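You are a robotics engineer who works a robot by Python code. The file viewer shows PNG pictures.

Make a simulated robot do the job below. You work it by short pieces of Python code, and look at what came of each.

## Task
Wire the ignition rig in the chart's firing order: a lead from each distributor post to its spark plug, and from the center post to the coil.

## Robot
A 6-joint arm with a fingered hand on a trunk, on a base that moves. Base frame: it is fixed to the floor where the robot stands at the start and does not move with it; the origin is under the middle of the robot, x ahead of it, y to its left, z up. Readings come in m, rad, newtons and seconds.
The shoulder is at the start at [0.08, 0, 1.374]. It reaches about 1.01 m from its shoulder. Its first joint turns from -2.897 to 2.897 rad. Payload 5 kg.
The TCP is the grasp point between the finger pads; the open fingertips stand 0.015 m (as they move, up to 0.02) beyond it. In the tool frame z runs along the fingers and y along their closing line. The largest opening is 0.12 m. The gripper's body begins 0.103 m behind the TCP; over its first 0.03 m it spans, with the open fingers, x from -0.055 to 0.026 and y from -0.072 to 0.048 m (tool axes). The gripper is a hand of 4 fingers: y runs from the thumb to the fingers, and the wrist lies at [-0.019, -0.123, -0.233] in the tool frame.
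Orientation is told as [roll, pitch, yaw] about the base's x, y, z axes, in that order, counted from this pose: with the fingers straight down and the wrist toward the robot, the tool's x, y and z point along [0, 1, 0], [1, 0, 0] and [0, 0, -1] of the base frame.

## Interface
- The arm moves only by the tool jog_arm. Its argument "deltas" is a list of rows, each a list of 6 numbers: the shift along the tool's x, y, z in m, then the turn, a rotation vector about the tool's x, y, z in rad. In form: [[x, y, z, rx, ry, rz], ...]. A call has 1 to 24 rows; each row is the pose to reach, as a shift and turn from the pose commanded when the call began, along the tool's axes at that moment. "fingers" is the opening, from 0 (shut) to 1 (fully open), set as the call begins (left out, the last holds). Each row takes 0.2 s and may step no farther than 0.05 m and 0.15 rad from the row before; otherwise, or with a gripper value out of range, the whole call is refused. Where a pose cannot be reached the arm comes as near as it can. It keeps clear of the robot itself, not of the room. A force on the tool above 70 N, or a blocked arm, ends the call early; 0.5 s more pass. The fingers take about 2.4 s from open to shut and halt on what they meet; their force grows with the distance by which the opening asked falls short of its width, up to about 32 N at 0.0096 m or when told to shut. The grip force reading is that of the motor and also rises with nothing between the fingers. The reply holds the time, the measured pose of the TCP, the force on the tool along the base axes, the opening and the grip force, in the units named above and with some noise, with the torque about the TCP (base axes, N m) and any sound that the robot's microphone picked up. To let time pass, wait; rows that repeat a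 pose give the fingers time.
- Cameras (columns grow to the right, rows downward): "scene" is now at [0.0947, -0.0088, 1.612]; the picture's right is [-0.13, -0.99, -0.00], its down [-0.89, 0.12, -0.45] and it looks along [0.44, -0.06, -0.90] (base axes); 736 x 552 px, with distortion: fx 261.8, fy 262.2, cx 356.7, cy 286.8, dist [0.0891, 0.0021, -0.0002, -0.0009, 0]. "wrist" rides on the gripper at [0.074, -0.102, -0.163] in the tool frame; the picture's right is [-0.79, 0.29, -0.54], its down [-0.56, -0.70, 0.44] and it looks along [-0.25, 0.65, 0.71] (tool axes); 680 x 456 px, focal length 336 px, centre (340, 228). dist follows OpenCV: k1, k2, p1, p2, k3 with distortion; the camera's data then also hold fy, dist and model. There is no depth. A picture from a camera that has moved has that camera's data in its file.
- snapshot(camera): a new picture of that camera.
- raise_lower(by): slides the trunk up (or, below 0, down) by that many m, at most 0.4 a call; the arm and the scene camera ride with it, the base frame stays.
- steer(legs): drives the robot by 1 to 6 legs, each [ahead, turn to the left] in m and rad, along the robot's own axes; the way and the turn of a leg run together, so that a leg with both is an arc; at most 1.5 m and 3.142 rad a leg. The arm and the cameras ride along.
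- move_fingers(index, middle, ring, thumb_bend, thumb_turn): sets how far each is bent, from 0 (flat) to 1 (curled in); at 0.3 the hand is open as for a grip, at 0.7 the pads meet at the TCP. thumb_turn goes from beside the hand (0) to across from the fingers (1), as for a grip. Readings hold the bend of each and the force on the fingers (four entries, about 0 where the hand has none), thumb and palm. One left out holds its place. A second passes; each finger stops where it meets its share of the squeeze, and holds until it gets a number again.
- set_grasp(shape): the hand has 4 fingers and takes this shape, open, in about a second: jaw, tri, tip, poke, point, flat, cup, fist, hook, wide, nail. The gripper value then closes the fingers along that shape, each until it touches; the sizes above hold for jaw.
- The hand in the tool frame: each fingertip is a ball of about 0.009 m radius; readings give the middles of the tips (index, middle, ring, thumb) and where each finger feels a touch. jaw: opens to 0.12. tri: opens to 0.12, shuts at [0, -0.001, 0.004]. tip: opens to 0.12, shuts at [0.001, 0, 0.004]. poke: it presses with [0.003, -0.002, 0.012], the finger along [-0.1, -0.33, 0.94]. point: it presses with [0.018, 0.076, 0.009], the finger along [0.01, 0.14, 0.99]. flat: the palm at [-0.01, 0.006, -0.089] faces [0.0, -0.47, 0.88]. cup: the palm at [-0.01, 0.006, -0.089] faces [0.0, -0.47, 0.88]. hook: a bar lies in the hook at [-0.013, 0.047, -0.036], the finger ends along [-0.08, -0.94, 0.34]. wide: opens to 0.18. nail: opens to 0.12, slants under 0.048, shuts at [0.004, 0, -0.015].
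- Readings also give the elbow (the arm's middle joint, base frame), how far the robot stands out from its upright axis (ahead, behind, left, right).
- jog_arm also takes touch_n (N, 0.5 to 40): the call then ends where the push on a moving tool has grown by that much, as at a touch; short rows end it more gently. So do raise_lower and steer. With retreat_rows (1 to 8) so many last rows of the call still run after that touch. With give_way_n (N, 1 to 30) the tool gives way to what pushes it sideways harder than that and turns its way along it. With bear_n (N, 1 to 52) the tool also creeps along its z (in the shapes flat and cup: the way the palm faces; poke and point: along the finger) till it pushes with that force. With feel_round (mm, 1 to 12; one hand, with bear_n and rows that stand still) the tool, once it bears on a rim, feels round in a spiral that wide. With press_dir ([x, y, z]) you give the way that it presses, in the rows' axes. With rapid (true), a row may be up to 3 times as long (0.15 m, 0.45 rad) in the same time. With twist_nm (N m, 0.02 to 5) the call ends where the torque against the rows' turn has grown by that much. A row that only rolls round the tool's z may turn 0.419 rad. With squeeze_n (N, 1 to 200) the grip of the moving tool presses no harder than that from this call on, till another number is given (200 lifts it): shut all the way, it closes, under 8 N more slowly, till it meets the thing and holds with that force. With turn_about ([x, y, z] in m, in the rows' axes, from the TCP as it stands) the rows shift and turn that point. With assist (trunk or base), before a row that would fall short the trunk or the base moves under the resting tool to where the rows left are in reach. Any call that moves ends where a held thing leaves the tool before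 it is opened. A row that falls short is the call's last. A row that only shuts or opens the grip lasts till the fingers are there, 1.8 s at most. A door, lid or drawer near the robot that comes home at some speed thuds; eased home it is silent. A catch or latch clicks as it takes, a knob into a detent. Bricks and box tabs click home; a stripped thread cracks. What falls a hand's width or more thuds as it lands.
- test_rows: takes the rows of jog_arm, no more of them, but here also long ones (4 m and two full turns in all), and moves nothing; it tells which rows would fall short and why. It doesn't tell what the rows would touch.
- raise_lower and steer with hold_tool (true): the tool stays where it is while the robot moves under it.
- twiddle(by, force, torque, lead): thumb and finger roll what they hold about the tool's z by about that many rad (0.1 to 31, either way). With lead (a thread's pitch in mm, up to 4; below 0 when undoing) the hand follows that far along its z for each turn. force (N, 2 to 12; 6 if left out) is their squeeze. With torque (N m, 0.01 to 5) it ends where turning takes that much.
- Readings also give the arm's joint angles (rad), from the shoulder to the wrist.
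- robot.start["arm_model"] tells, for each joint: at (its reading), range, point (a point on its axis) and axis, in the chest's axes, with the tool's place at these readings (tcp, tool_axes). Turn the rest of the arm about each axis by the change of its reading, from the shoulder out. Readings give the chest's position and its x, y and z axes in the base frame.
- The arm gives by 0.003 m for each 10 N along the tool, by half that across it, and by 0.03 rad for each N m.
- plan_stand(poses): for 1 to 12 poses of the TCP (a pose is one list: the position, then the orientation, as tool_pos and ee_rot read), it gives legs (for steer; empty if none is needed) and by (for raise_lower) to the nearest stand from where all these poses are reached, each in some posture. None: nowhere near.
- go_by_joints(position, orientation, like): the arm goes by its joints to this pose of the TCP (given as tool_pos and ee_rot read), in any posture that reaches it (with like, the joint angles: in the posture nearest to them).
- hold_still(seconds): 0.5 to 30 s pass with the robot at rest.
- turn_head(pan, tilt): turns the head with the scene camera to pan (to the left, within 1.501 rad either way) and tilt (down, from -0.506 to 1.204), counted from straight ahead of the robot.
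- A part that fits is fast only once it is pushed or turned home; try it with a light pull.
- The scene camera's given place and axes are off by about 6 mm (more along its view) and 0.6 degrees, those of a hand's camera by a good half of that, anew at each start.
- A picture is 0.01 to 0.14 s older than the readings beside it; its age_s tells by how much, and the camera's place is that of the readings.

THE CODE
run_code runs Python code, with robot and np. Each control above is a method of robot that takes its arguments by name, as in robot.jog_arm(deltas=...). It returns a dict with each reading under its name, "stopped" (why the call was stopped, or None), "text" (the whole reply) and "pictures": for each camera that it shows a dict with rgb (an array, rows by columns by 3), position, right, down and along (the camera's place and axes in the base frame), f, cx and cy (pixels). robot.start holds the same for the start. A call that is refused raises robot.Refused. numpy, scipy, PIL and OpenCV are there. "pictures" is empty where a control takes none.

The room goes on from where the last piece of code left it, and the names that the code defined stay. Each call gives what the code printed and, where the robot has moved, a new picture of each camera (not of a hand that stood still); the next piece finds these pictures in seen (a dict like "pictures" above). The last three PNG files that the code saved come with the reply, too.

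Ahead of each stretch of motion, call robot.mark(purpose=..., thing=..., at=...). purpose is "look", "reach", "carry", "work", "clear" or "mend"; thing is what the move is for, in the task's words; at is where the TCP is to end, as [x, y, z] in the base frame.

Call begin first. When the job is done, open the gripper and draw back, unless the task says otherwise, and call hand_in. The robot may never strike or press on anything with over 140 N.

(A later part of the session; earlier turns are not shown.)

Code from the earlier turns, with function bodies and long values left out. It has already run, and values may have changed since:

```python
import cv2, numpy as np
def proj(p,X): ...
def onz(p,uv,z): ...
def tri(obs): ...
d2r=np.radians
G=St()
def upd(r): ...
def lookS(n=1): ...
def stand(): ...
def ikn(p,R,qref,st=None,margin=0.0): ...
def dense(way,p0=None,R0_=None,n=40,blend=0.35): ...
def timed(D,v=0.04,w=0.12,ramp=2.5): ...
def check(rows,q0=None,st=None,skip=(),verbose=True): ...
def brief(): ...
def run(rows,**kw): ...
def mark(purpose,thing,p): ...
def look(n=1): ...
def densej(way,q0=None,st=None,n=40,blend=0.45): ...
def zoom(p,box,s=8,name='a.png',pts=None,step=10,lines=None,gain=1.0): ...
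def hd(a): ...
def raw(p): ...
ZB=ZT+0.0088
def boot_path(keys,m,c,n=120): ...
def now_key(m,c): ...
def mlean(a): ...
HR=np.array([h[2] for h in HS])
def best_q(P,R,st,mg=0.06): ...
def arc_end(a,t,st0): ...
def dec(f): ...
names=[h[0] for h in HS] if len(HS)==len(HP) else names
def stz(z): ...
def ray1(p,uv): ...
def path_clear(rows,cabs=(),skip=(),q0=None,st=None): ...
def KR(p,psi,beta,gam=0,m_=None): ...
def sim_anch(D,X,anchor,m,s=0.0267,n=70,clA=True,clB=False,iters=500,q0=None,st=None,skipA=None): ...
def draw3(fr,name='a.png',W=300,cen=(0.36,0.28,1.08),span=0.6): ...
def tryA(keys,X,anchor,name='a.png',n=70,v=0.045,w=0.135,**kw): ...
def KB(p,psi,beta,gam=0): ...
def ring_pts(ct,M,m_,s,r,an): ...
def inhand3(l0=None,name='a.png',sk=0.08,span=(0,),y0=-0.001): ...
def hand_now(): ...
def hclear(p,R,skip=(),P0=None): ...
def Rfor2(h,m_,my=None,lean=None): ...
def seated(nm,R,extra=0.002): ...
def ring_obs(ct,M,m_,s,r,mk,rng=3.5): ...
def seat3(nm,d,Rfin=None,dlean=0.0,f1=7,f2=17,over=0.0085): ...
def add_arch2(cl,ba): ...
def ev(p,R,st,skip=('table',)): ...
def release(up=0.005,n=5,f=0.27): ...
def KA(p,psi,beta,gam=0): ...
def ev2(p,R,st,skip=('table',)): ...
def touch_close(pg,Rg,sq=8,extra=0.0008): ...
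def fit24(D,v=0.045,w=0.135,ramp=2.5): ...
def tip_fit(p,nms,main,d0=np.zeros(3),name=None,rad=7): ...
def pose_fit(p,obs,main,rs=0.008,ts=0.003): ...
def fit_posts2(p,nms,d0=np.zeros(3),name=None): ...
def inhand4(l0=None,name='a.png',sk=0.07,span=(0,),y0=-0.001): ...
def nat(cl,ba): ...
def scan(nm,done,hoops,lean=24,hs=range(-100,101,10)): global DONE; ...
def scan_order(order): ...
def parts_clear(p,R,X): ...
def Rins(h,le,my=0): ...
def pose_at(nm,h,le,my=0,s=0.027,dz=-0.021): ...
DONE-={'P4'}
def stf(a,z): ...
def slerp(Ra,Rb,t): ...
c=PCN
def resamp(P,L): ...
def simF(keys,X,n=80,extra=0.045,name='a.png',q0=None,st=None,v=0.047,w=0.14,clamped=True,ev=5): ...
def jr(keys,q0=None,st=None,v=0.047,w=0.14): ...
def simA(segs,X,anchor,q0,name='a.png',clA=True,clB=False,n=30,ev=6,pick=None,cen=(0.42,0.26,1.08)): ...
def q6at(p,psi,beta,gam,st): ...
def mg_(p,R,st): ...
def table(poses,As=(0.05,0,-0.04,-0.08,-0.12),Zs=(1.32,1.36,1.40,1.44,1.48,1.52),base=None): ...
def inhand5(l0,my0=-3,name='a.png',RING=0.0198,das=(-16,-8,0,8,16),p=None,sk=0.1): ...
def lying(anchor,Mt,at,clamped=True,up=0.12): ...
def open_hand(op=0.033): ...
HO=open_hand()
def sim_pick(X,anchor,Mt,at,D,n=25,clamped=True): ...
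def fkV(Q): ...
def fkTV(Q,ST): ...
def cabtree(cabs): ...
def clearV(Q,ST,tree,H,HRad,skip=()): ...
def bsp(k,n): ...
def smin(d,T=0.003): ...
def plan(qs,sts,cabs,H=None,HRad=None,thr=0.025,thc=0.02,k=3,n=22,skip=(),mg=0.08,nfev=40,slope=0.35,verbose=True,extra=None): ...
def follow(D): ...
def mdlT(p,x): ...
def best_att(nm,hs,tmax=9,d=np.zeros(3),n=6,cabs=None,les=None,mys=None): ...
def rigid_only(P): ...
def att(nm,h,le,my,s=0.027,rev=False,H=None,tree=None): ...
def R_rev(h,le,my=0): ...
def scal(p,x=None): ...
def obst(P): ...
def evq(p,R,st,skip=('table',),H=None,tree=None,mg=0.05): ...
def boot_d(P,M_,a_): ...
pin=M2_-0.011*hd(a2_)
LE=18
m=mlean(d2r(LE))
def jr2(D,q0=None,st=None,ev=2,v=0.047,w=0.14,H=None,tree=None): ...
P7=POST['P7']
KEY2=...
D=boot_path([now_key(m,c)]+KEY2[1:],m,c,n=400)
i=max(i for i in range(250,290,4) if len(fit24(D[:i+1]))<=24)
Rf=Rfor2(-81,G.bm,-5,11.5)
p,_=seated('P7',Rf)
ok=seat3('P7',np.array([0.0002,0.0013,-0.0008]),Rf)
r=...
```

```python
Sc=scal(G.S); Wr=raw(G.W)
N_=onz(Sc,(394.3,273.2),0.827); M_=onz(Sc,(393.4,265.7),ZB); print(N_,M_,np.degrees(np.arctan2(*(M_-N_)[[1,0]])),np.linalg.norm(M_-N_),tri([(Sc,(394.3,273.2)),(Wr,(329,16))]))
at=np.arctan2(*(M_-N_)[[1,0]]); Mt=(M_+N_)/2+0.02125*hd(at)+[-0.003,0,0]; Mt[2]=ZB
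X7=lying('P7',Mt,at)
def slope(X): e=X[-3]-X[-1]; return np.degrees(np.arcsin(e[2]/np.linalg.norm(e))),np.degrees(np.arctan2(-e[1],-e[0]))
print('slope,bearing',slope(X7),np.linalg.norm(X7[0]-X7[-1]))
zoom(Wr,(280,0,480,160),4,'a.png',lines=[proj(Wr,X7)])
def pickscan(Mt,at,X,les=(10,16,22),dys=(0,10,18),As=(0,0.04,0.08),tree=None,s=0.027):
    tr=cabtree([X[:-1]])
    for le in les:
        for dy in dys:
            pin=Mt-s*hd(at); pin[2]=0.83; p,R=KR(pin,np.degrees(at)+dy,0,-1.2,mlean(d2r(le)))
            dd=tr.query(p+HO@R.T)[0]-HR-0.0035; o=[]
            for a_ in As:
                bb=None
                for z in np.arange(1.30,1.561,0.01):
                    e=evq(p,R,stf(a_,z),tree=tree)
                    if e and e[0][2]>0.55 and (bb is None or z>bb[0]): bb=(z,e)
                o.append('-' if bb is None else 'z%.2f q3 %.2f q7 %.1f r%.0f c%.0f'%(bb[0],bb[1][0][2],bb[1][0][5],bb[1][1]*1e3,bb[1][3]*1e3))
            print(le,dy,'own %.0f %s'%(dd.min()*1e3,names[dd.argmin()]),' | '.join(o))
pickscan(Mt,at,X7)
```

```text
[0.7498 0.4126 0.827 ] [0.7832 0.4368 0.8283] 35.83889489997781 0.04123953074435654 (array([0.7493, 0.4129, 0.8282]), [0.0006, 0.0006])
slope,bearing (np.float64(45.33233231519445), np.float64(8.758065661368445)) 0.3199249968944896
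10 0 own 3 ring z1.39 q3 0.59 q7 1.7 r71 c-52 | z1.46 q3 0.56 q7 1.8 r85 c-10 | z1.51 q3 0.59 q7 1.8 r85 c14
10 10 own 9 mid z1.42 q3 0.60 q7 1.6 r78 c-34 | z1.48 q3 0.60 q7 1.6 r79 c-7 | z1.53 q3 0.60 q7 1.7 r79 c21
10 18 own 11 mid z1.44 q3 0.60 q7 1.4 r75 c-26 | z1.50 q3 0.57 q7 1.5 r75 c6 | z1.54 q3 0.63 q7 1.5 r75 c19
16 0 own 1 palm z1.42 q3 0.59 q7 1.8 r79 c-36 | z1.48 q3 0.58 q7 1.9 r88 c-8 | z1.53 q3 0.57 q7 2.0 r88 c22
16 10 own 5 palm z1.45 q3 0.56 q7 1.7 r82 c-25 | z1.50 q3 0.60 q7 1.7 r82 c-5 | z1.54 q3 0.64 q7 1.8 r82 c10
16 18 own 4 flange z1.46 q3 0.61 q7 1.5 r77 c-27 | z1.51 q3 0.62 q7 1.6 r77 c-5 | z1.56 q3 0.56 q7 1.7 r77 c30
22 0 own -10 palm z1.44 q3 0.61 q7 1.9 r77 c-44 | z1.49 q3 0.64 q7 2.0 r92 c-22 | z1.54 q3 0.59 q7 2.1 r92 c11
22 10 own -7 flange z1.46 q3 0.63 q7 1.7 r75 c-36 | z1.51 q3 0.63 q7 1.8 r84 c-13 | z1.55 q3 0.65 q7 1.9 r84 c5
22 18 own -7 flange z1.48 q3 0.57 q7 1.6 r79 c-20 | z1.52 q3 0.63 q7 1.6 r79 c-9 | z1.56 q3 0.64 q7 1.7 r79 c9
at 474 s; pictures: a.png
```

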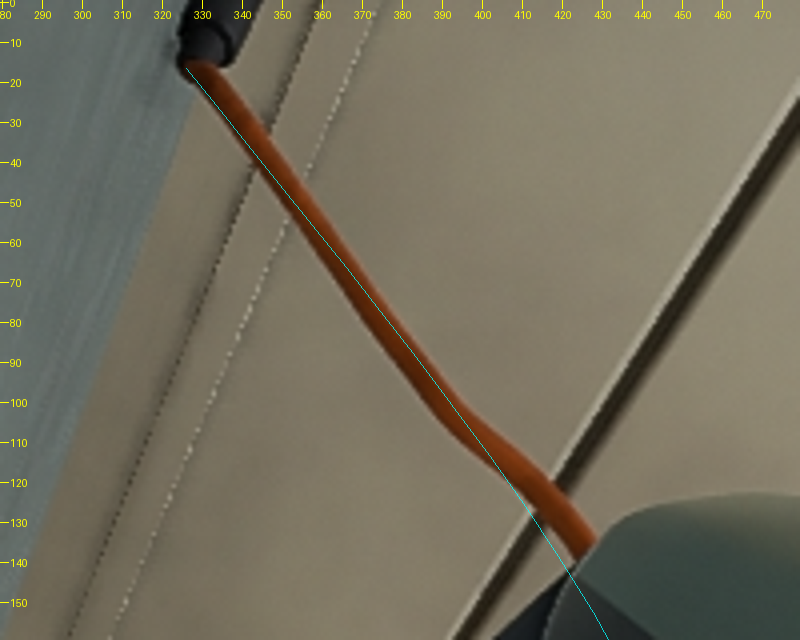

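```python
import time
print(stand())
for f in [upd,look,lookS,brief,stand,stz,stf,arc_end,mark,run,dense,densej,timed,fit24,check,path_clear,hclear,ev2,evq,best_q,ikn]:
    try:
        print(dec(f))
    except Exception as e:
        print('ERR',f,e)
```

```text
(np.float64(0.008614148243108072), np.float64(0.11509268634472722), np.float64(0.4973380675808858), np.float64(1.5416))
(r) G.r=r; G.q=np.array(r['joint angles'])[JI]; G.cp=B2T(r['chest position']); G.cR=(RTb.T@np.array(r['chest axes']).T); G.p=B2T(r['tool_pos']); G.R=(RTb.T@rpy2R(r['ee_rot'])); G.F=B2T(r['wrist_force']); G.tips=np.array(r['fingertips']); if TRUE r.get('pictures') goto 558; r.get('pictures'); L558:; pics=map(); L592:; k=next(pics.items())#0; v=#1; P=toT(v); P['tips']=G.tips; P['t']=r['t']; if FALSE (k=='wrist') goto 1012; G.W=P; if NONE CAM_R goto 876; G.R=(Rc(P)@CAM_R.T); G.p=(P['position']-(G.R@CAM_P)); L876:; P['tp']=G.p.copy(); P['tR']=G.R.copy(); goto 592; L1012:; G.S=P; goto 592; L1038:; return r
(n) ims=[]; L28:; i=next(range(n)); setW(robot.snapshot(camera='wrist')['pictures']['wrist']); ims.append(G.W['rgb'].astype(float)); goto 28; L212:; G.W['rgb']=np.mean(ims,0).round().astype('u1'); return G.W
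(n) ims=[]; L28:; i=next(range(n)); r=robot.snapshot(camera='scene'); P=toT(r['pictures']['scene']); ims.append(P['rgb'].astype(float)); goto 28; L186:; P['rgb']=np.mean(ims,0).round().astype('u1'); G.S=P; return P
() r=G.r; L192:; k=next(r); if TRUE ('sound' in k) goto 238; if TRUE ('heard' in k) goto 238; if TRUE ('touch' in k) goto 238; goto 192; L238:; MAP_ADD; goto 192; L252:; k=it; 't'(r['t']); return None; k=None
() return [G.cp[0],G.cp[1],np.arctan2(G.cR[(1, 0)],G.cR[(0, 0)]),G.cp[2]]
(z) s=stand(); return [s[0],s[1],s[2],z]
(a,z) x=arc_end(a,0,stand())#0; y=#1; h=#2; return [x,y,h,z]
(a,t,st0) x=st0[:3]#0; y=#1; h=#2; if FALSE (abs(t)>1e-06) goto 162; goto 168; L162:; L168:; dx=[a,0]#0; dy=#1; return [((x+(dx*np.cos(h)))-(dy*np.sin(h))),((y+(dx*np.sin(h)))+(dy*np.cos(h))),(h+t)]
(purpose,thing,p) L66:; x=next(T2B(p)); yield round(float(x),3); goto 66; L118:; robot.mark(purpose=purpose,thing=thing,at=[]); return None; x=?
(rows) n=int(np.ceil((len(rows)/24))); m=int(np.ceil((len(rows)/n))); L214:; i=next(range(0,len(rows),m)); r=upd(robot.jog_arm(*(),**map('deltas',rel(rows[i:(i+m)],G.p,G.R))+*kw)); if TRUE r['stopped'] goto 396; goto 214; L396:; goto 404; L400:; L404:; brief(); return r
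(way,p0,R0_,n,blend) if NOT_NONE p0 goto 40; goto 90; L40:; L90:; L106:; w=next(way); yield np.array(w[0],float); goto 106; L174:; ps=([np.array(p0,float)]+[]); if NOT_NONE R0_ goto 224; goto 226; L224:; L226:; Rs=[R0_]; L234:; w=next(way); if NOT_NONE w[1] goto 282; goto 290; L282:; L290:; None(Rs[-1]); goto 234; L304:; lerp=fn{(A,B,t) return [((A[0]*(1-t))+(B[0]*t)),(A[1]@rv((logR((A[1].T@B[1]))*t)))]}; K=list(zip(ps,Rs)); out=[]; cur=K[0]; L408:; i=next(range(1,len(K))); if TRUE (i==(len(K)-1)) goto 464; if FALSE (blend==0) goto 580; L464:; L522:; t=next(np.linspace(0,1,n)); yield lerp(cur,K[i],t); goto 522; L554:; out=(out+=[]); cur=K[i]; goto 408; L580:; l0=(np.linalg.norm((K[i][0]-K[(i-1)][0]))+1e-06); l1=(np.linalg.norm((K[(i+1)][0]-K[i][0]))+1e-06); b=(blend*min(l0,l1)); A=lerp(K[(i-1)],K[i],(1-(b/l0))); B=lerp(K[i],K[(i+1)],(b/l1)); L950:; t=next(np.linspace(0,1,n)); yield lerp(cur,A,t); goto 950; L978:; out=(out+=[]); L1056:; t=next(np.linspace(0,1,(n//2))); yield lerp(lerp(A,K[i],t),lerp(K[i],B,t),t); goto 1056; L1124:; out=(out+=[]); cur=B; goto 408; L1148:; return out; w=G.p
(way,q0,st,n,blend) if TRUE st goto 38; L38:; st=stand(); if NOT_NONE q0 goto 160; goto 162; L160:; L162:; q=q0; K=[q]; R=fkT(q,st)[1]; L202:; w=next(way); if FALSE isinstance(w,np.ndarray) goto 276; qn=w; goto 340; L276:; if NOT_NONE w[1] goto 292; goto 300; L292:; L300:; R=w[1]; qn=ikn(w[0],R,K[-1],st); L340:; if NOT_NONE qn goto 382; RAISE_VARARGS; L382:; K.append(qn); goto 202; L420:; Exception(['unreachable way point ',w[0]]); out=[]; cur=K[0]; L478:; i=next(range(1,len(K))); if FALSE (i==(len(K)-1)) goto 632; L580:; t=next(np.linspace(0,1,n)); yield (cur+((K[i]-cur)*t)); goto 580; L614:; out=(out+=[]); goto 478; L632:; l0=(np.linalg.norm((K[i]-K[(i-1)]))+1e-06); l1=(np.linalg.norm((K[(i+1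)]-K[i]))+1e-06); b=(blend*min(l0,l1)); A=(K[i]+(((K[(i-1)]-K[i])*b)/l0)); B=(K[i]+(((K[(i+1)]-K[i])*b)/l1)); L984:; t=next(np.linspace(0,1,n)); yield (cur+((A-cur)*t)); goto 984; L1014:; out=(out+=[]); L1092:; t=next(np.linspace(0,1,(n//2))); yield (((((1-t)**2)*A)+(((2*t)*(1-t))*K[i]))+((t*t)*B)); goto 1092; L1174:; out=(out+=[]); cur=B; goto 478; L1198:; L1216:; q=next(out); yield fkT(q,st)[:2]; goto 1216; L1254:; return []; t=ikn(G.p,G.R,G.q,st,-0.05)
(D,v,w,ramp) L54:; a=next(zip(D[:-1],D[1:]))#0; b=#1; yield max((np.linalg.norm((b[0]-a[0]))/v),(np.linalg.norm(logR((a[1].T@b[1])))/w)); goto 54; L294:; ds=([0]+[]); s=np.cumsum(ds); L=s[-1]; rp=min(ramp,max(np.sqrt((L*ramp)),1e-06)); N=max(1,int(np.ceil((L+rp)))); tt=np.linspace(0,N,400); vel=np.minimum(1,((np.minimum(tt,(N-tt))/min(rp,(N/2)))+1e-06)); c=np.cumsum(vel); c=(((c-c[0])/(c[-1]-c[0]))*L); out=[]; L820:; k=next(range(1,(N+1))); x=np.interp(k,tt,c); i=min(max(np.searchsorted(s,x),1),(len(s)-1)); if FALSE (s[i]==s[(i-1)]) goto 1012; goto 1082; L1012:; L1082:; t=min(1,((x-s[(i-1)])/(s[i]-s[(i-1)]))); b=D[i]; a=D[(i-1)]; out.append([((a[0]*(1-t))+(b[0]*t)),(a[1]@rv((logR((a[1].T@b[1]))*t)))]); goto 820; L1278:; out[-1]=D[-1]; return out; b=?; a=?
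(D,v,w,ramp) L48:; k=next(np.linspace(1,1.1,6)); L64:; rp=next([ramp,2.0,1.6]); rows=timed(D,v=min(0.0495,(v*k)),w=min(0.149,(w*k)),ramp=rp); if TRUE (len(rows)<=24) goto 176; goto 64; L176:; return rows; L188:; goto 48; L196:; return rows
(rows,q0,st,skip,verbose) if NOT_NONE q0 goto 40; goto 42; L40:; L42:; q=q0; worst=(9,); mj=9; step=0; qs=[]; L82:; i=next(enumerate(rows))#0; p=#1#0; R=#1; qn=ikn(p,R,q,st); if NOT_NONE qn goto 200; if FALSE verbose goto 196; print('row',i,'of',len(rows),'unreachable',p,'last q',q); L196:; return None; L200:; step=max(step,np.abs((qn-q)).max()); q=qn; qs.append(q); if FALSE (i>1) goto 476; goto 478; L476:; L478:; mj=mj; c=clear(q,st,skip); if TRUE (c[0]<worst[0]) goto 532; goto 82; L532:; worst=(c+[i]); goto 82; L546:; min(mj,(q-QR[[:,0]]).min(),(QR[[:,1]]-q).min()); if FALSE verbose goto 660; print('rows',len(rows),'clear',worst,('joint margin %.2f'%mj),('max step %.2f'%step),'end q',q.round(2)); L660:; return dict(q=q,clear=worst,mj=mj,step=step,qs=qs)
(rows,cabs,skip,q0,st) cc=check(rows,q0=q0,st=st,skip=skip); if TRUE cc goto 38; return None; L38:; L120:; nm=next((list(cabs)+list(ARCH.items())))#0; X=#1; L172:; p=next(zip(rows,cc['qs']))#0#0; R=#1; q=#1; yield cab_clear(p,R,X,q,st); goto 172; L218:; o=[]; L284:; x=next(o); yield x[0]; goto 284; L302:; i=int(np.argmin([])); L382:; x=next(o); yield x[2]; goto 382; L400:; j=int(np.argmin([])); print('  ',nm,'hand',o[i][:2],i,'arm',o[j][2],j); goto 120; L486:; return cc; q=?; R=?; p=?
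(p,R,skip,P0) if NOT_NONE P0 goto 28; goto 30; L28:; L30:; P=(hand_now()+(P0@R.T)); o=[]; L116:; k=next(obst(P).items())#0; d=#1; if FALSE (k in skip) goto 140; goto 116; L140:; d=(d-HR); i=d.argmin(); o.append([round(float(d[i]),4),names[i],k]); goto 116; L286:; return sorted(o)[:2]
(p,R,st,skip) q=best_q(p,R,st,0.03); if NOT_NONE q goto 36; return '-'; L36:; return ('q2 %.2f q3 %.2f q6 %.2f q7 %.2f c %s ar %s'%[q[1],q[2],q[4],q[5],clear(q,st,skip),list(arch_clear(q,st).values())])
(p,R,st,skip,H,tree,mg) q=best_q(p,R,st,mg); if NOT_NONE q goto 34; return None; L34:; if TRUE tree goto 80; L80:; if NOT_NONE H goto 98; goto 100; L98:; L100:; None(q[None])#0; _=#1; dr=#2; dc=#3; return [q,float(dr.min()),NMS[dr.argmin()],float(dc.min()),NMS[dc.argmin()]]
(P,R,st,mg) yield mg; L58:; q=next(ik_all(*to_chest(P,R,st),**)); if TRUE (abs(q[0])<2.2) goto 104; goto 58; L104:; if TRUE (q[2]>0.35) goto 126; goto 58; L126:; if TRUE (q[4]<0) goto 148; goto 58; L148:; yield q; goto 58; L156:; Q=[]; if FALSE Q goto 188; return Q[0]; L188:; return None; q=?
(p,R,qref,st,margin) if TRUE st goto 40; L40:; st=stand(); yield margin; s=ik_all(*to_chest(np.array(p,float),R,st),**); if TRUE s goto 152; return None; L152:; return min(s,key=fn{(q) return np.abs((q-qref)).sum()})
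at 474 s; pictures: none, as the robot has not moved
```

```python
for nm in ['slerp','KB','KR','boot_path','now_key','jr2','plan','follow','clearV','cabtree','open_hand','lying','pickscan','slope','resamp','simF','simA','best_att','att','table','ip','seated','Rfor2','seat3','release','descend_close','touch_close','nail_pose','pin','add_arch2']:
    try:
        print('##',nm, dec(globals()[nm]))
    except Exception as e:
        print('ERR',nm,e)
```

```text
o[0]; d=(Xc[-1]-Xc[NC]); e=(Xc[NC]-Xc[0]); ob_=obst(Xc[2:]); k=min(fn{(.0) L10:; k=next(.0); if TRUE (k not in ('table',)) goto 30; goto 10; L30:; yield k; goto 10; L42:; return None}(ob_),key=fn{(k) return ob_[k].min()}); print((o[2]+(o[3]@PCN)).round(3),'tail',Xc[NC].round(3),('cable hd %.0f r %.3f'%[np.degrees(np.arctan2(e[1],e[0])),np.linalg.norm(e[:2])]),('boot hd %.0f slope %.0f'%[np.degrees(np.arctan2(d[1],d[0])),np.degrees(np.arcsin((-d[2]/0.0426)))]),('mom %.3g'%o[4]),k,round(ob_[k].min(),3)); goto 586; L1302:; L1388:; i=next([(n//5),((2*n)//5),((3*n)//5),((4*n)//5),(n-1)]); yield o_[i]; goto 1388; L1408:; draw2([],name); return [o_,rows]; z=?
## simA (segs,X,anchor,q0,name,clA,clB,n,ev,pick,cen) O=[]; q=q0; L12:; D=next(segs)#0; st=#1; if NONE st goto 494; rows=timed(D,v=0.045,w=0.135); cc=path_clear(rows,q0=q,st=st,skip=('table',)); if FALSE cc goto 428; Q=np.array(cc['qs']); print(('   q2 min %.2f q3 %.2f..%.2f q6 min %.2f q7 %.2f..%.2f'%[Q[[:,1]].min(),Q[[:,2]].min(),Q[[:,2]].max(),Q[[:,4]].min(),Q[[:,5]].min(),Q[[:,5]].max()])); L428:; o_=sim_anch(D,X,anchor,m,n=n,clA=clA,clB=clB,q0=q,st=st); if FALSE cc goto 488; q=cc['q']; L488:; stl=st; goto 532; L494:; o_=sim_anch(D,X,anchor,m,n=10,clA=clA,clB=clB,q0=q,st=stl); L532:; X=o_[-1][0]; O=(O+=o_); goto 12; L562:; L596:; o=next((O[::ev]+[O[-1]])); pc=parts_clear(o[2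],o[3],o[0][:-1]); print((o[2]+(o[3]@PCN)).round(3),('dist %.3f'%np.linalg.norm((o[0][0]-o[0][-1]))),'dir',o[5].round(2),('mom %.1f F %.0f'%[o[4],o[6]]),('gap %.3f %s'%tuple(pc)),('top %.3f'%o[0][[:,2]].max())); goto 596; L982:; N=len(O); if TRUE pick goto 1096; L1096:; L1108:; i=next([(N//5),((2*N)//5),((3*N)//5),((4*N)//5),(N-1)]); yield O[i]; goto 1108; L1128:; draw3([],name,cen=cen); return [O,q]; i=?
## best_att (nm,hs,tmax,d,n,cabs,les,mys) l0=np.degrees(G.ih[0]); y0=np.degrees(np.arcsin(G.bm[1])); o=[]; H=hand_now(); if NOT_NONE cabs goto 280; goto 282; L280:; L282:; cabs=cabs; tree=cabtree(cabs); L310:; h=next(hs); if TRUE les goto 392; L392:; L394:; le=next((l0+np.arange(-3,(tmax+0.1),3))); if TRUE mys goto 478; L478:; L480:; my=next((y0+np.arange(-tmax,(tmax+0.1),3))); R=Rfor2(h,G.bm,my,le); t=np.degrees(np.arccos(min(1,-(R@G.bm)[2]))); if FALSE (t>(tmax+0.3)) goto 706; goto 480; L706:; p=seated(nm,R)#0; _=#1; q=best_q((p+d),R,stand(),0.05); if NOT_NONE q goto 796; goto 480; L796:; hc=hclear(p,R,skip=[nm],P0=H)[0]; cb=((tree.query((p+(H@R.T)))[0]-HR)-0.0035).min(); ar=min(arch_clear(q).values()); o.append([(((min(hc[0],0.01)+(0.2*min(cb,0.01)))+(0.1*min(ar,0)))-(0.0002*t)),h,round(le,1),round(my,1),round(t,1),hc,round(cb,3),ar,q.round(2)]); goto 480; L1286:; goto 394; L1296:; goto 310; L1306:; o.sort(key=fn{(z) return -z[0]}); L1352:; z=next(o[:n]); print(*z[1:],**); goto 1352; L1384:; return o
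## att (nm,h,le,my,s,rev,H,tree) if NOT_NONE H goto 22; goto 24; L22:; L24:; H=H; R=Rins(h,le,my); if FALSE rev goto 154; R=(rv((hd(d2r(h))*0))@R_rev(h,le,my)); L154:; p=((POST[nm]+[0,0,(s-0.021)])-(R@PCN)); P=(p+(H@R.T)); o=rigid_only(P); b=min(fn{(.0) L12:; k=next(.0)#0; v=#1; if TRUE (k!=nm) goto 38; goto 12; L38:; yield [float((v-HR).min()),k,names[(v-HR).argmin()]]; [float((v-HR).min()),k,names[(v-HR).argmin()]]; goto 12; L172:; return None}(o.items())); if TRUE tree goto 362; L362:; dc=((treeA.query(P)[0]-HR)-0.0035); return [p,R,b,[float(dc.min()),names[dc.argmin()]]]
## table (poses,As,Zs,base) L42:; nm=next(poses.items())#0; p=#1#0; R=#1; print(nm.ljust(10),' | '.join(fn{(.0) L14:; a_=next(.0); yield ' '.join(fn{(.0) L12:; z=next(.0); x=mg_(p,R,stf(a_,z)); if FALSE (mg_(p,R,stf(a_,z))>=0) goto 112; goto 114; L112:; L114:; yield ' -'; goto 12; L124:; ('%2d'%min(99,(100*x))); return None}(Zs)); ' '.join(fn{(.0) L12:; z=next(.0); x=mg_(p,R,stf(a_,z)); if FALSE (mg_(p,R,stf(a_,z))>=0) goto 112; goto 114; L112:; L114:; yield ' -'; goto 12; L124:; ('%2d'%min(99,(100*x))); return None}(Zs)); goto 14; L88:; return None}(As))); goto 42; L174:; return None
## ip (nm,h,lean,up) m=mlean(d2r(lean)); return ins_pose(nm,d2r(h),up,(PCN+(m*0.027)),m)
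## seated (nm,R,extra) pc_=(G.bM-(G.bm*G.ih[2])); return [((POST[nm]+[0,0,((G.ih[2]-0.0195)-extra)])-(R@pc_)),R]
## Rfor2 (h,m_,my,lean) if NOT_NONE lean goto 64; goto 84; L64:; L84:; l=d2r(lean); if NOT_NONE my goto 138; goto 158; L138:; L158:; y=d2r(my); return R_for(d2r(h),np.array([(np.cos(l)*np.cos(y)),np.sin(y),(np.sin(l)*np.cos(y))]))
## seat3 (nm,d,Rfin,dlean,f1,f2,over) m_=G.bm.copy(); M=G.bM.copy(); s=G.ih[2]; if FALSE dlean goto 290; Q=rv(np.array([0,-d2r(dlean),0])); pc_=(M-(m_*s)); m_=(Q@m_); M=(pc_+(m_*s)); L290:; if NOT_NONE Rfin goto 356; Rfin=G.R.copy(); L356:; T=(POST[nm]+d); R0=G.R.copy(); p0=G.p.copy(); Mw0=(p0+(R0@M)); mw=(Rfin@m_); tilt=np.degrees(np.arccos(-mw[2])); ang=np.linalg.norm(logR((R0.T@Rfin))); print('mouth-post',(Mw0-T).round(4),('tilt %.1f turn %.1f'%[tilt,np.degrees(ang)])); mark('work',('lead onto '+NAME[nm]),((T-(Rfin@M))-(0, 0, 0.02))); M1=(T+(0, 0, 0.007)); n=max(2,int(np.ceil(max((np.linalg.norm((M1-Mw0))/0.005),(ang/0.05))))); rows=[]; L1112:; k=next(range(1,(n+1))); t=(k/n); tl=min(1,(t*1.35)); R=(R0@rv((logR((R0.T@Rfin))*tl))); Mw=np.r_[[(Mw0+((M1-Mw0)*tl))[:2],(Mw0[2]+((M1[2]-Mw0[2])*t))]]; rows.append([(Mw-(R@M)),R]); goto 1112; L1392:; if FALSE (tilt<10) goto 1422; goto 1428; L1422:; L1428:; dep=((0.006, 0.009, 0.012)+(0.006, 0.008, 0.01, 0.0115, 0.013)); p1=rows[-1][0]; L1486:; x=next(seat_rows(T,M1,mw,s,dep,d0=0.005,d1=dep[-1])); rows.append([(p1+x),Rfin]); goto 1486; L1540:; r=run(rows,touch_n=f1); got=((G.p+(G.R@(M-(m_*s))))-(T+[0,0,s])); print('pinch rel',got.round(4),'F',G.F.round(1)); if FALSE r['stopped'] goto 1820; if FALSE (got[2]>-0.007) goto 1820; return False; L1820:; p1=G.p.copy(); R1=G.R.copy(); if TRUE r['stopped'] goto 1972; goto 1982; L1972:; L1982:; rest=(dep[-1]--got[2]); if FALSE r['stopped'] goto 2048;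 STORE_SLICE; L2048:; L2120:; k=next(np.arange(0.002,(rest+over),0.0018)); yield [(p1-[0,0,k]),R1]; goto 2120; L2150:; r=run([],touch_n=f2); got=((G.p+(G.R@(M-(m_*s))))-(T+[0,0,s])); print('pinch rel',got.round(4),r.get('heard'),r['finger forces']); return ('snap' in str(r.get('heard'))); k=p1
## release (up,n,f) R0_=G.R.copy(); p0=G.p.copy(); r=run(([[(p0+[0,0,(up*0.6)]),R0_]]+([[(p0+[0,0,up]),R0_]]*(n-1))),fingers=f); look(1); return r
## descend_close (pg,Rg,sq,extra) p0=G.p.copy(); top=(pg+(0, 0, 0.005)); h=max((p0[2]-top[2]),0.002); L238:; k=next(range(1,7)); yield [(top-[0,0,(0.0013*k)]),Rg]; goto 238; L272:; rows=(timed(dense([[(top+[0,0,min(0.014,(h*0.6))]),Rg],[top,Rg]]),v=0.005,w=0.04,ramp=0.8)+[]); r=run(rows,touch_n=2.5); tw=(G.p+(G.tips[[0,3]]@G.R.T)); print('tips over table',(tw[[:,2]]-ZT).round(4),r['finger forces']); if FALSE ((tw[[:,2]].mean()-ZT)>0.0145) goto 618; print('stopped high'); return False; L618:; r=run(([[(G.p-[0,0,extra]),G.R]]*5),fingers=0.0,squeeze_n=sq); print('ff',r['finger forces'],'tips over table',((G.p+(G.tips[[0,3]]@G.R.T))[[:,2]]-ZT).round(4)); return True; k=?
## touch_close (pg,Rg,sq,extra) rows=timed(dense([[(pg+(0, 0, 0.005)),Rg]]),v=0.008,w=0.07,ramp=1.0); L96:; k=next(range(1,7)); yield [(pg+[0,0,(0.005-(0.0013*k))]),Rg]; goto 96; L136:; rows=(rows+=[]); r=run(rows,touch_n=2.5); tw=(G.p+(G.tips[[0,3]]@G.R.T)); print('tips over table',(tw[[:,2]]-ZT).round(4)); if FALSE ((tw[[:,2]].mean()-ZT)>0.0145) goto 474; print('stopped high'); return False; L474:; r=run(([[(G.p-[0,0,extra]),G.R]]*5),fingers=0.0,squeeze_n=sq); print('ff',r['finger forces']); return True; k=?
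## nail_pose (M,a,lean,s,z,roll) R=(rv((hd(a)*d2r(roll)))@R_pick(a,d2r(lean))); c=(M-(hd(a)*s)); if NOT_NONE z goto 164; goto 166; L164:; L166:; c[2]=z; return [(c-(R@PCN)),R]
ERR pin don't know how to disassemble ndarray objects
## add_arch2 (cl,ba) A=(POST[cl]+(0, 0, 0.023)); B=(POST[ba]+(0, 0, 0.023)); t=np.linspace(0,1,(NC+1))[[:,None]]; X=((((((1-t)**3)*A)+(((3*t)*((1-t)**2))*(A+(0, 0, 0.25))))+((((3*t)*t)*(1-t))*(B+(0, 0, 0.2))))+((t**3)*B)); ARCH[(cl+ba)]=rodq(X,[A,UP],[B,None],iters=3000)[0]; return ARCH[(cl+ba)]
at 474 s; pictures: none, as the robot has not moved
```

```python
from PIL import Image
lookS(2); look(2)
Image.fromarray(G.S['rgb']).resize((1472,1104),Image.LANCZOS).save('s.png')
Image.fromarray(G.W['rgb']).resize((1020,684),Image.LANCZOS).save('w.png')
print(G.p,G.R,G.q)
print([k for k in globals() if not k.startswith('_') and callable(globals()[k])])
```

```text
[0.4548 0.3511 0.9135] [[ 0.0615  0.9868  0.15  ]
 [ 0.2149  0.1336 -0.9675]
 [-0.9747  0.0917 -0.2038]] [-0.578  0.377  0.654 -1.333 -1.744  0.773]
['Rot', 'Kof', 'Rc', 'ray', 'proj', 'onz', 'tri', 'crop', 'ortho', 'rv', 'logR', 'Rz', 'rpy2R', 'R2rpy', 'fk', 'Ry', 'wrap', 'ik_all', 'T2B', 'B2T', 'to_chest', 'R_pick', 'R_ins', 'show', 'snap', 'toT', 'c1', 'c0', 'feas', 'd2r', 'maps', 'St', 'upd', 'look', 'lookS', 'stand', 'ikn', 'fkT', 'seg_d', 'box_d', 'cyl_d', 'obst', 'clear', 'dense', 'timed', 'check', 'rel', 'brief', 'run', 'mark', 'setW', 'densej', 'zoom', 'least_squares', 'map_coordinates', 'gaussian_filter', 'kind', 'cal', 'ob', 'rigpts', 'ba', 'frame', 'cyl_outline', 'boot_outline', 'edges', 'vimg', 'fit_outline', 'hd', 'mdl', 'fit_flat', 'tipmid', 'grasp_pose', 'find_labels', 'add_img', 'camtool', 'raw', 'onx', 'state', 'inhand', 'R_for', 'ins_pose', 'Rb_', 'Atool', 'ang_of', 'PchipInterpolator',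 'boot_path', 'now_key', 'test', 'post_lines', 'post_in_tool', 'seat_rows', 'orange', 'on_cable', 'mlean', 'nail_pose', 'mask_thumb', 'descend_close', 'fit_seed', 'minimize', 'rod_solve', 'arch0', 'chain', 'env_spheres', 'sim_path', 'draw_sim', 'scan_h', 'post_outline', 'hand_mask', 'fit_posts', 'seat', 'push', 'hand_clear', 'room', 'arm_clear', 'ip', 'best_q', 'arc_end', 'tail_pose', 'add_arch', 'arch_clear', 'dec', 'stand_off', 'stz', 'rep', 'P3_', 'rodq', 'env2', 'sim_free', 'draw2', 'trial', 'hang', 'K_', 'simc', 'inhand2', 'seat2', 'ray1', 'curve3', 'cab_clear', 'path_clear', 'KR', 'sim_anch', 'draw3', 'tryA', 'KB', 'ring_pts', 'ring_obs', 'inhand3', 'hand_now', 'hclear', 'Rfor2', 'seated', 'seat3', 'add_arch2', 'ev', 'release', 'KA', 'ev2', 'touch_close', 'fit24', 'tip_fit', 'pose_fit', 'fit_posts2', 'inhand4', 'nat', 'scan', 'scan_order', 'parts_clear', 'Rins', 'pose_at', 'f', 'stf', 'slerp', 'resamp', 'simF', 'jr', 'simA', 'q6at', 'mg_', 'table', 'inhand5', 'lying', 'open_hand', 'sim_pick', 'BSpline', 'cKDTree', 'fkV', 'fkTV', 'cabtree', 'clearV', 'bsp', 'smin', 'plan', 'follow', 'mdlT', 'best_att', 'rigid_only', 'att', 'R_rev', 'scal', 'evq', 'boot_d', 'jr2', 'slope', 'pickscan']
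at 474 s; pictures: s.png, w.png
```

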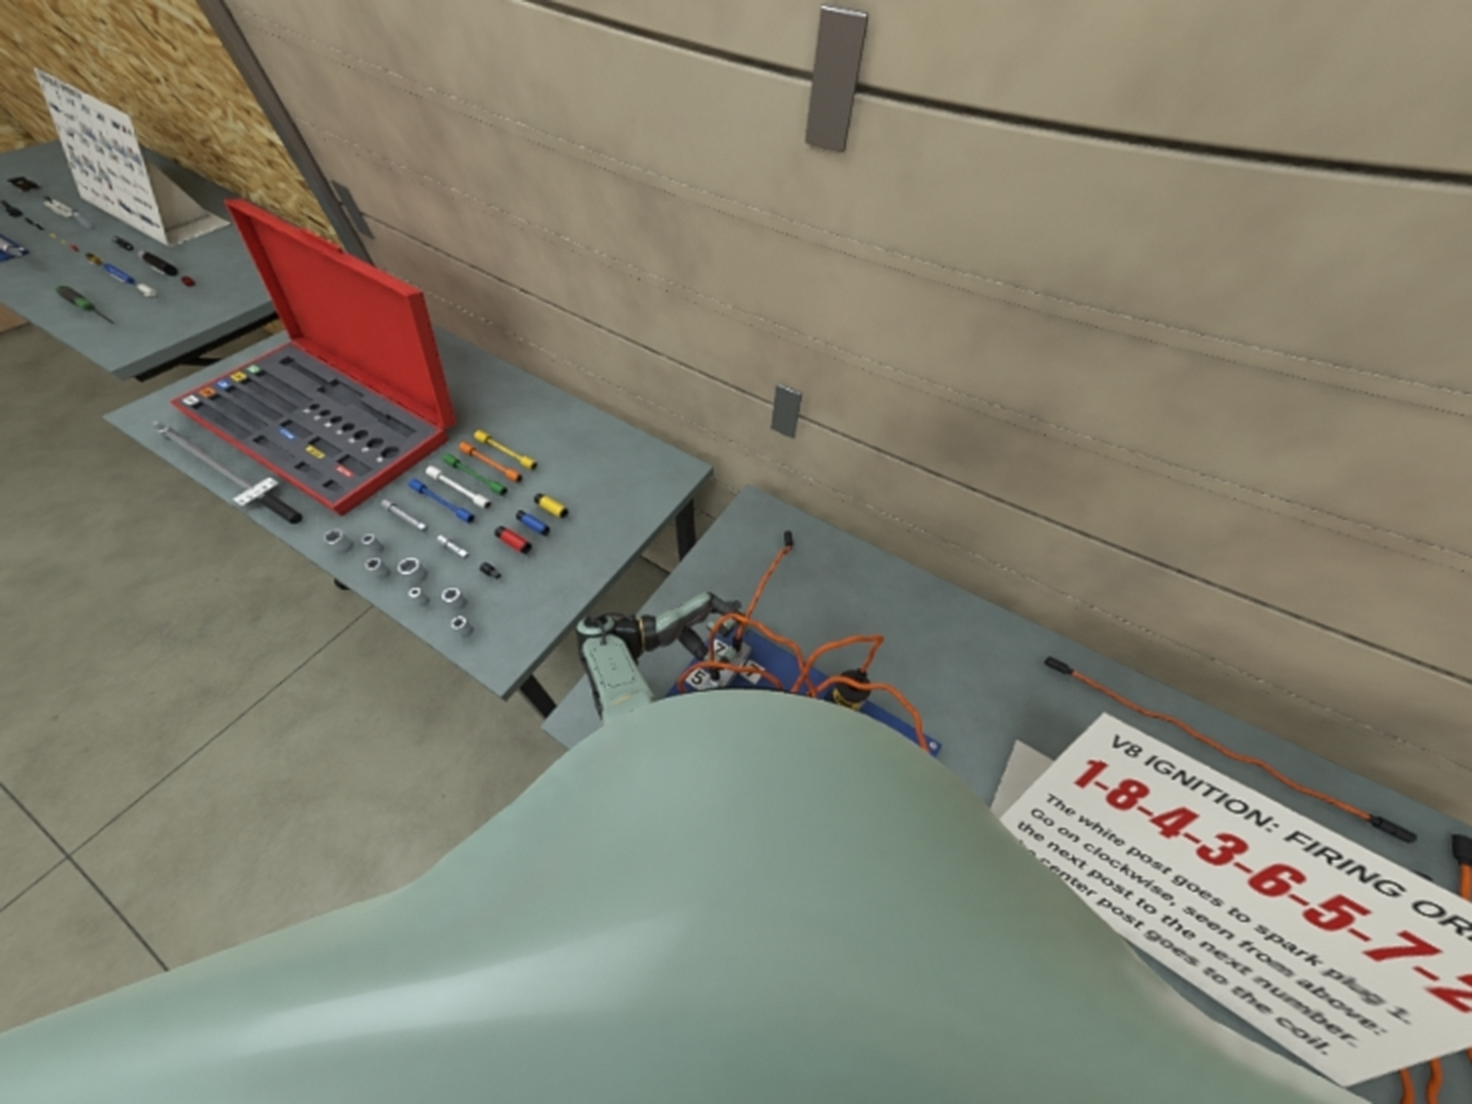

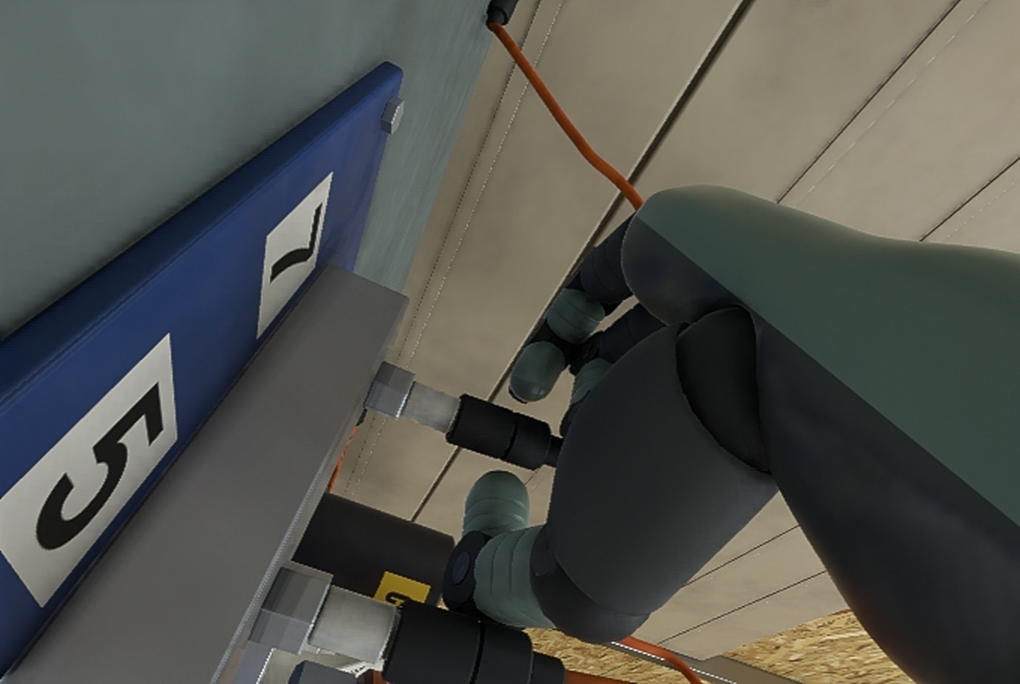

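```python
for nm in ['slerp','KB','KR','boot_path','now_key','jr2','plan','follow']:
    try:
        print('##',nm, dec(globals()[nm]))
    except Exception as e:
        print('ERR',nm,e)
```

```text
## slerp (Ra,Rb,t) return (Ra@rv((logR((Ra.T@Rb))*t)))
## KB (p,psi,beta,gam) return [np.array(p,float),d2r(psi),d2r(beta),d2r(gam)]
## KR (p,psi,beta,gam,m_) if NOT_NONE m_ goto 108; goto 110; L108:; L110:; R=(Atool@None(m).T); return [(np.array(p,float)-(R@PCN)),R]
## boot_path (keys,m,c,n) L46:; k=next(keys); yield np.r_[[k[0],k[1:]]]; goto 46; L110:; K=np.array([],float); L250:; x=next(np.diff(K,axis=0)); yield max((np.linalg.norm(x[:3])/0.04),(np.linalg.norm(x[3:])/0.12),0.001); goto 250; L426:; d=np.r_[[0,np.cumsum([])]]; X=PchipInterpolator(d,K)(np.linspace(0,d[-1],n)); A=Atool(m); out=[]; L562:; x=next(X); R=(Rb_(*x[3:],**)@A.T); out.append([(x[:3]-(R@c)),R]); goto 562; L672:; return out; k=?
## now_key (m,c) return ([(G.p+(G.R@c))]+tuple(ang_of(G.R,m)))
## jr2 (D,q0,st,ev,v,w,H,tree) if TRUE st goto 38; L38:; st=stand(); rows=timed(D,v=v,w=w); cc=check(rows,q0=q0,st=st,skip=('table',)); if FALSE cc goto 750; Q=np.array(cc['qs']); if TRUE tree goto 186; L186:; if NOT_NONE H goto 204; goto 206; L204:; L206:; p=None(Q)#0; R=#1; dr=#2; dc=#3; L334:; i=next((list(range(0,(len(Q)-1),ev))+[(len(Q)-1)])); print(i,(p[i]+(R[i]@PCN)).round(3),Q[i].round(2),('r %.0f %s c %.0f %s'%[(dr[i].min()*1000.0),NMS[dr[i].argmin()],(dc[i].min()*1000.0),NMS[dc[i].argmin()]])); goto 334; L646:; print(('min: rigid %.0f cable %.0f'%[(dr.min()*1000.0),(dc.min()*1000.0)])); L750:; return cc
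## plan (qs,sts,cabs,H,HRad,thr,thc,k,n,skip,mg,nfev,slope,verbose,extra) if NOT_NONE H goto 66; goto 68; L66:; L68:; H=H; if NOT_NONE HRad goto 88; goto 90; L88:; L90:; HRad=HRad; tree=cabtree(cabs); B=bsp((k+2),n); C=[]; L152:; L=next(qs); L=np.array(L); s=np.r_[[0,np.cumsum(np.linalg.norm(np.diff(L,axis=0),axis=1))]]; s=(s/=s[-1]); L452:; j=next(range(6)); yield np.interp(np.linspace(0,1,n),s,L[[:,j]]); goto 452; L564:; Qi=np.array([]).T; c_=np.linalg.lstsq(B[[:,1:-1]],((Qi-np.outer(B[[:,0]],L[0]))-np.outer(B[[:,-1]],L[-1])),rcond=None)[0]; C=(C+=(list(c_)+[L[-1]])); goto 152; L868:; q0=np.array(qs[0][0]); q1=C[-1]; x0=np.array(C[:-1]).ravel(); build=fn{(x,B) Cc=np.r_[[[q0],x.reshape(-1,6),[q1]]]; L134:; i=next(range(len(qs))); yield (B@Cc[(i*(k+1)):(((i*(k+1))+k)+2)]); goto 134; L192:; return []; i=?}; allq=fn{(x) segs=build(x); Q=[]; S=[]; L50:; i=next(enumerate(segs))#0; sg=#1; if FALSE i goto 254; Q.append(np.tile(sg[0],(5, 1))); S.append(np.linspace(sts[(i-1)],sts[i],7)[1:-1]); L254:; Q.append(sg); S.append(np.tile(sts[i],[n,1])); goto 50; L376:; return [segs,np.concatenate(Q),np.concatenate(S)]}; _=allq(x0)#0; Q=#1; S=#2; p=clearV(Q,S,tree,H,HRad,skip)#0; R=#1; dr=#2; dc=#3; r0=[dr[0],dr[-1],dc[0],dc[-1]]#0; r1=#1; c0=#2; c1=#3; pa=p[0]; pb=p[-1]; res=fn{(x,info) segs=allq(x)#0; Q=#1; S=#2; p=clearV(Q,S,tree,H,HRad,skip)#0; R=#1; dr=#2; dc=#3; da=(np.linalg.norm((p-pa),axis=1)[[:,None]]*slope); db=(np.linalg.norm((p-pb),axis=1)[[:,None]]*slope); tr=np.minimum(thr,(np.minimum((r0+da),(r1+db))-0.001)); tc=np.minimum(thc,(np.minimum((c0+da),(c1+db))-0.001)); if FALSE info goto 464; return [segs,Q,S,p,R,dr,dc]; L464:; o=[(np.sqrt(((np.maximum((tr-dr),0)**2).sum(1)+1e-10))*60),(np.sqrt(((np.maximum((tc-dc),0)**2).sum(1)+1e-10))*45)]; lim=np.minimum(mg,np.minimum(np.minimum((q0-QR[[:,0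]]),(QR[[:,1]]-q0)),np.minimum((q1-QR[[:,0]]),(QR[[:,1]]-q1)))); o.append(((np.maximum(((QR[[:,0]]+lim)-Q),0)+np.maximum(((Q-QR[[:,1]])+lim),0)).ravel()*15)); o.append((np.maximum((min(0.4,q0[2],q1[2])-Q[[:,2]]),0)*10)); L1368:; sg=next(segs); pp=fkV(sg)#0; RR=#1; _=#2; w=Rot.from_matrix((RR[1:]@RR[:-1].transpose(0,2,1))).as_rotvec(); v=np.c_[[np.diff(pp,axis=0),(w/3.2),(np.diff(sg,axis=0)*0.08)]]; o.append((v.ravel()*5)); o.append((np.diff(v,axis=0).ravel()*18)); goto 1368; L1832:; if FALSE extra goto 1898; o.append(extra(p,R,Q)); L1898:; return np.concatenate(o)}; s=least_squares(res,x0,max_nfev=nfev,diff_step=None,x_scale=0.2,ftol=0.001); segs=res(s.x,True)#0; Q=#1; S=#2; p=#3; R=#4; dr=#5; dc=#6; nm=(((list(names)+(['boot']*(len(H)-len(names))))+(['fore']*9))+['upper']); if FALSE verbose goto 1840; if FALSE (verbose>1) goto 1512; goto 1514; L1512:; L1514:; L1564:; i=next((None(range)+[(len(Q)-1)])); print(i,p[i].round(3),Q[i].round(2),('rigid %.3f %s cab %.3f %s'%[dr[i].min(),nm[dr[i].argmin()],dc[i].min(),nm[dc[i].argmin()]])); goto 1564; L1836:; L1840:; out=[]; L1928:; sg=next(zip(build(s.x,bsp((k+2),150)),sts))#0; st=#1; pp=fkTV(sg,st)#0; RR=#1; _=#2; out.append([list(zip(pp,RR)),sg]); goto 1928; L2052:; return out; j=HO
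## follow (D) dp=(G.p-D[0][0]); dR=logR((G.R@D[0][1].T)); n=len(D); L198:; i=next(enumerate(D))#0; p=#1#0; R=#1; yield [(p+(dp*max(0,(1-((3*i)/n))))),(rv((dR*max(0,(1-((3*i)/n)))))@R)]; goto 198; L342:; return []; R=?; p=?; i=?
at 474 s; pictures: none, as the robot has not moved
```

```python
for nm in ['clearV','cabtree','open_hand','lying','pickscan','slope','resamp','sim_anch','rodq']:
    try:
        print('##',nm, dec(globals()[nm]))
    except Exception as e:
        print('ERR',nm,e)
print(pin if np.size(pin)<10 else np.shape(pin))
```

```text
## clearV (Q,ST,tree,H,HRad,skip) p=fkTV(Q,ST)#0; R=#1; pts=#2; n=len(Q); Hw=(p[[:,None]]+np.einsum('nij,kj->nki',R,H)); Fw=np.concatenate([((pts[[:,2:3]]*(1-FT))+(pts[[:,4:5]]*FT)),((pts[[:,1:2]]*0.25)+(pts[[:,2:3]]*0.75))],1); fr=np.r_[[FR,0.06]]; A=np.concatenate([Hw,Fw],1); rad=np.r_[[HRad,fr]]; o=obst(A.reshape(-1,3)); L558:; k=next(o.items())#0; v=#1; if TRUE (k not in skip) goto 586; goto 558; L586:; yield v; goto 558; L594:; dr=(np.min([],0).reshape(n,-1)-rad); dc=((tree.query(A.reshape(-1,3))[0].reshape(n,-1)-rad)-0.0035); return [p,R,dr,dc]; v=?; k=?
## cabtree (cabs) L60:; X=next(cabs); L144:; a=next(zip(X[:-1],X[1:]))#0; b=#1; yield np.linspace(a,b,5); goto 144; L202:; yield np.concatenate([]); goto 60; L226:; return cKDTree(np.concatenate([])); b=?; a=?
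## open_hand (op) P=HP.copy(); d=((op-0.01)/2); STORE_SLICE; STORE_SLICE; return P
## lying (anchor,Mt,at,clamped,up) A=(POST[anchor]+(0, 0, 0.023)); B=(Mt-(0.0425*hd(at))); B[2]=0.826; t_=np.linspace(0,1,(NC+1))[[:,None]]; e=(A-B); e[2]=0; e=(e/=np.linalg.norm(e)); X=((((((1-t_)**3)*A)+(((3*t_)*((1-t_)**2))*(A+[0,0,up])))+((((3*t_)*t_)*(1-t_))*((B+(e*0.08))+(0, 0, 0.08))))+((t_**3)*B)); if FALSE clamped goto 414; goto 416; L414:; L416:; return None(X)[0]
## pickscan (Mt,at,X,les,dys,As,tree,s) tr=cabtree([X[:-1]]); L36:; le=next(les); L48:; dy=next(dys); pin=(Mt-(s*hd(at))); pin[2]=0.83; p=KR(pin,(np.degrees(at)+dy),0,-1.2,mlean(d2r(le)))#0; R=#1; dd=((tr.query((p+(HO@R.T)))[0]-HR)-0.0035); o=[]; L320:; a_=next(As); bb=None; L376:; z=next(np.arange(1.3,1.561,0.01)); e=evq(p,R,stf(a_,z),tree=tree); if TRUE e goto 442; goto 376; L442:; if TRUE (e[0][2]>0.55) goto 470; goto 376; L470:; if NONE bb goto 498; if TRUE (z>bb[0]) goto 498; goto 376; L498:; bb=[z,e]; goto 376; L510:; if NOT_NONE bb goto 546; goto 642; L546:; L642:; None('-'); goto 320; L656:; print(le,dy,('own %.0f %s'%[(dd.min()*1000.0),names[dd.argmin()]]),' | '.join(o)); goto 48; L808:; goto 36; L818:; return None
## slope (X) e=(X[-3]-X[-1]); return [np.degrees(np.arcsin((e[2]/np.linalg.norm(e)))),np.degrees(np.arctan2(-e[1],-e[0]))]
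## resamp (P,L) P=np.array(P,float); s=np.r_[[0,np.cumsum(np.linalg.norm(np.diff(P,axis=0),axis=1))]]; t=np.r_[[0,np.cumsum(L)]]; e=((P[-1]-P[-2])/np.linalg.norm((P[-1]-P[-2]))); P=np.r_[[P,[(P[-1]+e)]]]; s=np.r_[[s,(s[-1]+1)]]; L578:; i=next(range(3)); yield np.interp(t,s,P[[:,i]]); goto 578; L646:; return np.array([]).T; i=?
## sim_anch (D,X,anchor,m,s,n,clA,clB,iters,q0,st,skipA) out=[]; E=env2(); A=(POST[anchor]+(0, 0, 0.023)); E=E[(np.linalg.norm((E[[:,:3]]-A),axis=1)>0.03)]; neck=(PCN-(m*(0.0425-s))); L222:; x=next((0.002, 0.009, 0.016, 0.021)); yield np.r_[[(PCN+(m*x)),0.0088]]; goto 222; L294:; BS=np.array([]); L422:; a=next(zip(D[:-1],D[1:]))#0; b=#1; yield max(np.linalg.norm((b[0]-a[0])),(0.12*np.linalg.norm(logR((a[1].T@b[1]))))); goto 422; L658:; sd=np.r_[[0,np.cumsum([])]]; if NOT_NONE q0 goto 722; goto 724; L722:; L724:; q=q0; L882:; i=next(np.minimum(np.searchsorted(sd,np.linspace(0,sd[-1],n)),(len(D)-1))); p=D[i]#0; R=#1; qn=ikn(p,R,q,st); if NOT_NONE qn goto 944; goto 946; L944:; L946:; q=qn; pts=fkT(q,st)[2]; t=np.linspace(0,0.9,10)[[:,None]]; S=np.r_[[np.c_[[(p+(HP@R.T)),HR]],np.c_[[(p+(BS[[:,:3]]@R.T)),BS[[:,3]]]],np.c_[[((pts[2]*(1-t))+(pts[4]*t)),np.full(10,0.048)]],E]]; B=(p+(R@neck)); X=(X+((np.linspace(0,1,len(X))[[:,None]]**2)*(B-X[-1]))); if FALSE clA goto 1548; goto 1550; L1548:; L1550:; if FALSE clB goto 1580; goto 1582; L1580:; L1582:; X=X(A)#0; N=#1; fa=#2; fb=#3; d=((R.T@(X[-2]-X[-1]))/lsc); mom=-np.cross((-m*(0.0425-s)),(R.T@fb))[1]; if FALSE clB goto 1850; mom=(mom+=((-2/lsc)*np.cross(-m,d)[1])); L1850:; out.append([X,S,p,R,mom,d,np.linalg.norm(fb)]); goto 882; L1962:; return out; x=it
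## rodq (X,endA,endB,S,Xp,Np,iters,tail) w=RODP['w']; wb=RODP['wb']; mu=RODP['mu']; n=len(X); L0=np.full((n-1),lsc); rad=np.full(n,0.0035); W=np.full(n,(w*lsc)); kb=np.full((n-2),(1/lsc)); if FALSE tail goto 468; STORE_SLICE; STORE_SLICE; STORE_SLICE; kb[-1]=(kb[-1]*=40); kb[-2]=(kb[-2]*=RODP['tk']); rad[-3]=0.006; L468:; ks=2000000.0; kc=500000.0; sc=0.001; free=np.ones(n,bool); X=X.copy(); if NONE endA goto 596; free[0]=False; X[0]=endA[0]; L596:; if NONE endB goto 628; free[-1]=False; X[-1]=endB[0]; L628:; if NONE S goto 796; S=S[(np.linalg.norm((X[[:,None]]-S[[None,:,:3]]),axis=2).min(0)<(S[[:,3]]+0.04))]; L796:; full=fn{(P) g=np.zeros_like(P); e=np.diff(P,axis=0); l=np.sqrt((e*e).sum(1)); t=(e/l[[:,None]]); E=((0.5*ks)*((l-L0)**2).sum()); ge=((ks*(l-L0)[[:,None]])*t); c=(t[:-1]*t[1:]).sum(1); E=(E+=(kb*(1-c)).sum()); gt=np.zeros_like(t); STORE_SLICE; STORE_SLICE; if NONE endA goto 646; if NONE endA[1] goto 646; E=(E+=((2/lsc)*(1-(t[0]@endA[1])))); gt[0]=(gt[0]-=((2/lsc)*endA[1])); L646:; if NONE endB goto 768; if NONE endB[1] goto 768; E=(E+=((2/lsc)*(1+(t[-1]@endB[1])))); gt[-1]=(gt[-1]+=((2/lsc)*endB[1])); L768:; ge=(ge+=((gt-(t*(gt*t).sum(1)[[:,None]]))/l[[:,None]])); STORE_SLICE; STORE_SLICE; E=(E+=(W*P[[:,2]]).sum()); g[[:,2]]=(g[[:,2]]+=W); on=((((P[[:,0]]>0.145)&(P[[:,1]]<0.58))&(P[[:,1]]>-0.69))&(P[[:,2]]>(ZT-0.02))); d=(np.minimum(((P[[:,2]]-ZT)-rad),0)*on); E=(E+=((0.5*kc)*(d*d).sum())); g[[:,2]]=(g[[:,2]]+=(kc*d)); N=(-kc*d); if NONE Np goto 1536; dx=(P-Xp)[[:,:2]]; r=np.sqrt(((dx**2).sum(1)+2.5e-07)); E=(E+=((mu*Np)*r).sum()); g[[:,:2]]=(g[[:,:2]]+=(((mu*Np)/r)[[:,None]]*dx)); L1536:; if NONE S goto 2044; if FALSE len(S) goto 2044; L1578:; w_=next((0, 0.5)); Q=((P[:-1]*(1-w_))+(P[1:]*w_)); D=(Q[[:,None]]-S[[None,:,:3]]); nn=np.sqrt((D*D).sum(2)); d=np.minimum(((nn-S[[:,3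]])-rad[[:-1,None]]),0); if FALSE (w_==0) goto 1850; d[0]=0; L1850:; E=(E+=((0.5*kc)*(d*d).sum())); gq=(((kc*d)/nn)[(Ellipsis, None)]*D).sum(1); STORE_SLICE; STORE_SLICE; goto 1578; L2040:; L2044:; return [E,g,N]}; f=fn{(y) P=X.copy(); P[free]=(y.reshape(-1,3)*sc); E=full(P)#0; g=#1; _=#2; return [E,(g[free].ravel()*sc)]}; s=minimize(f,(X[free].ravel()/sc),jac=True,method='L-BFGS-B',options=dict(maxiter=iters,maxcor=40,ftol=1e-15,gtol=1e-08)); X[free]=(s.x.reshape(-1,3)*sc); E=full(X)#0; g=#1; N=#2; return [X,N,-g[0],-g[-1]]
[ 0.7434 -0.1158  0.83  ]
at 474 s; pictures: none, as the robot has not moved
```

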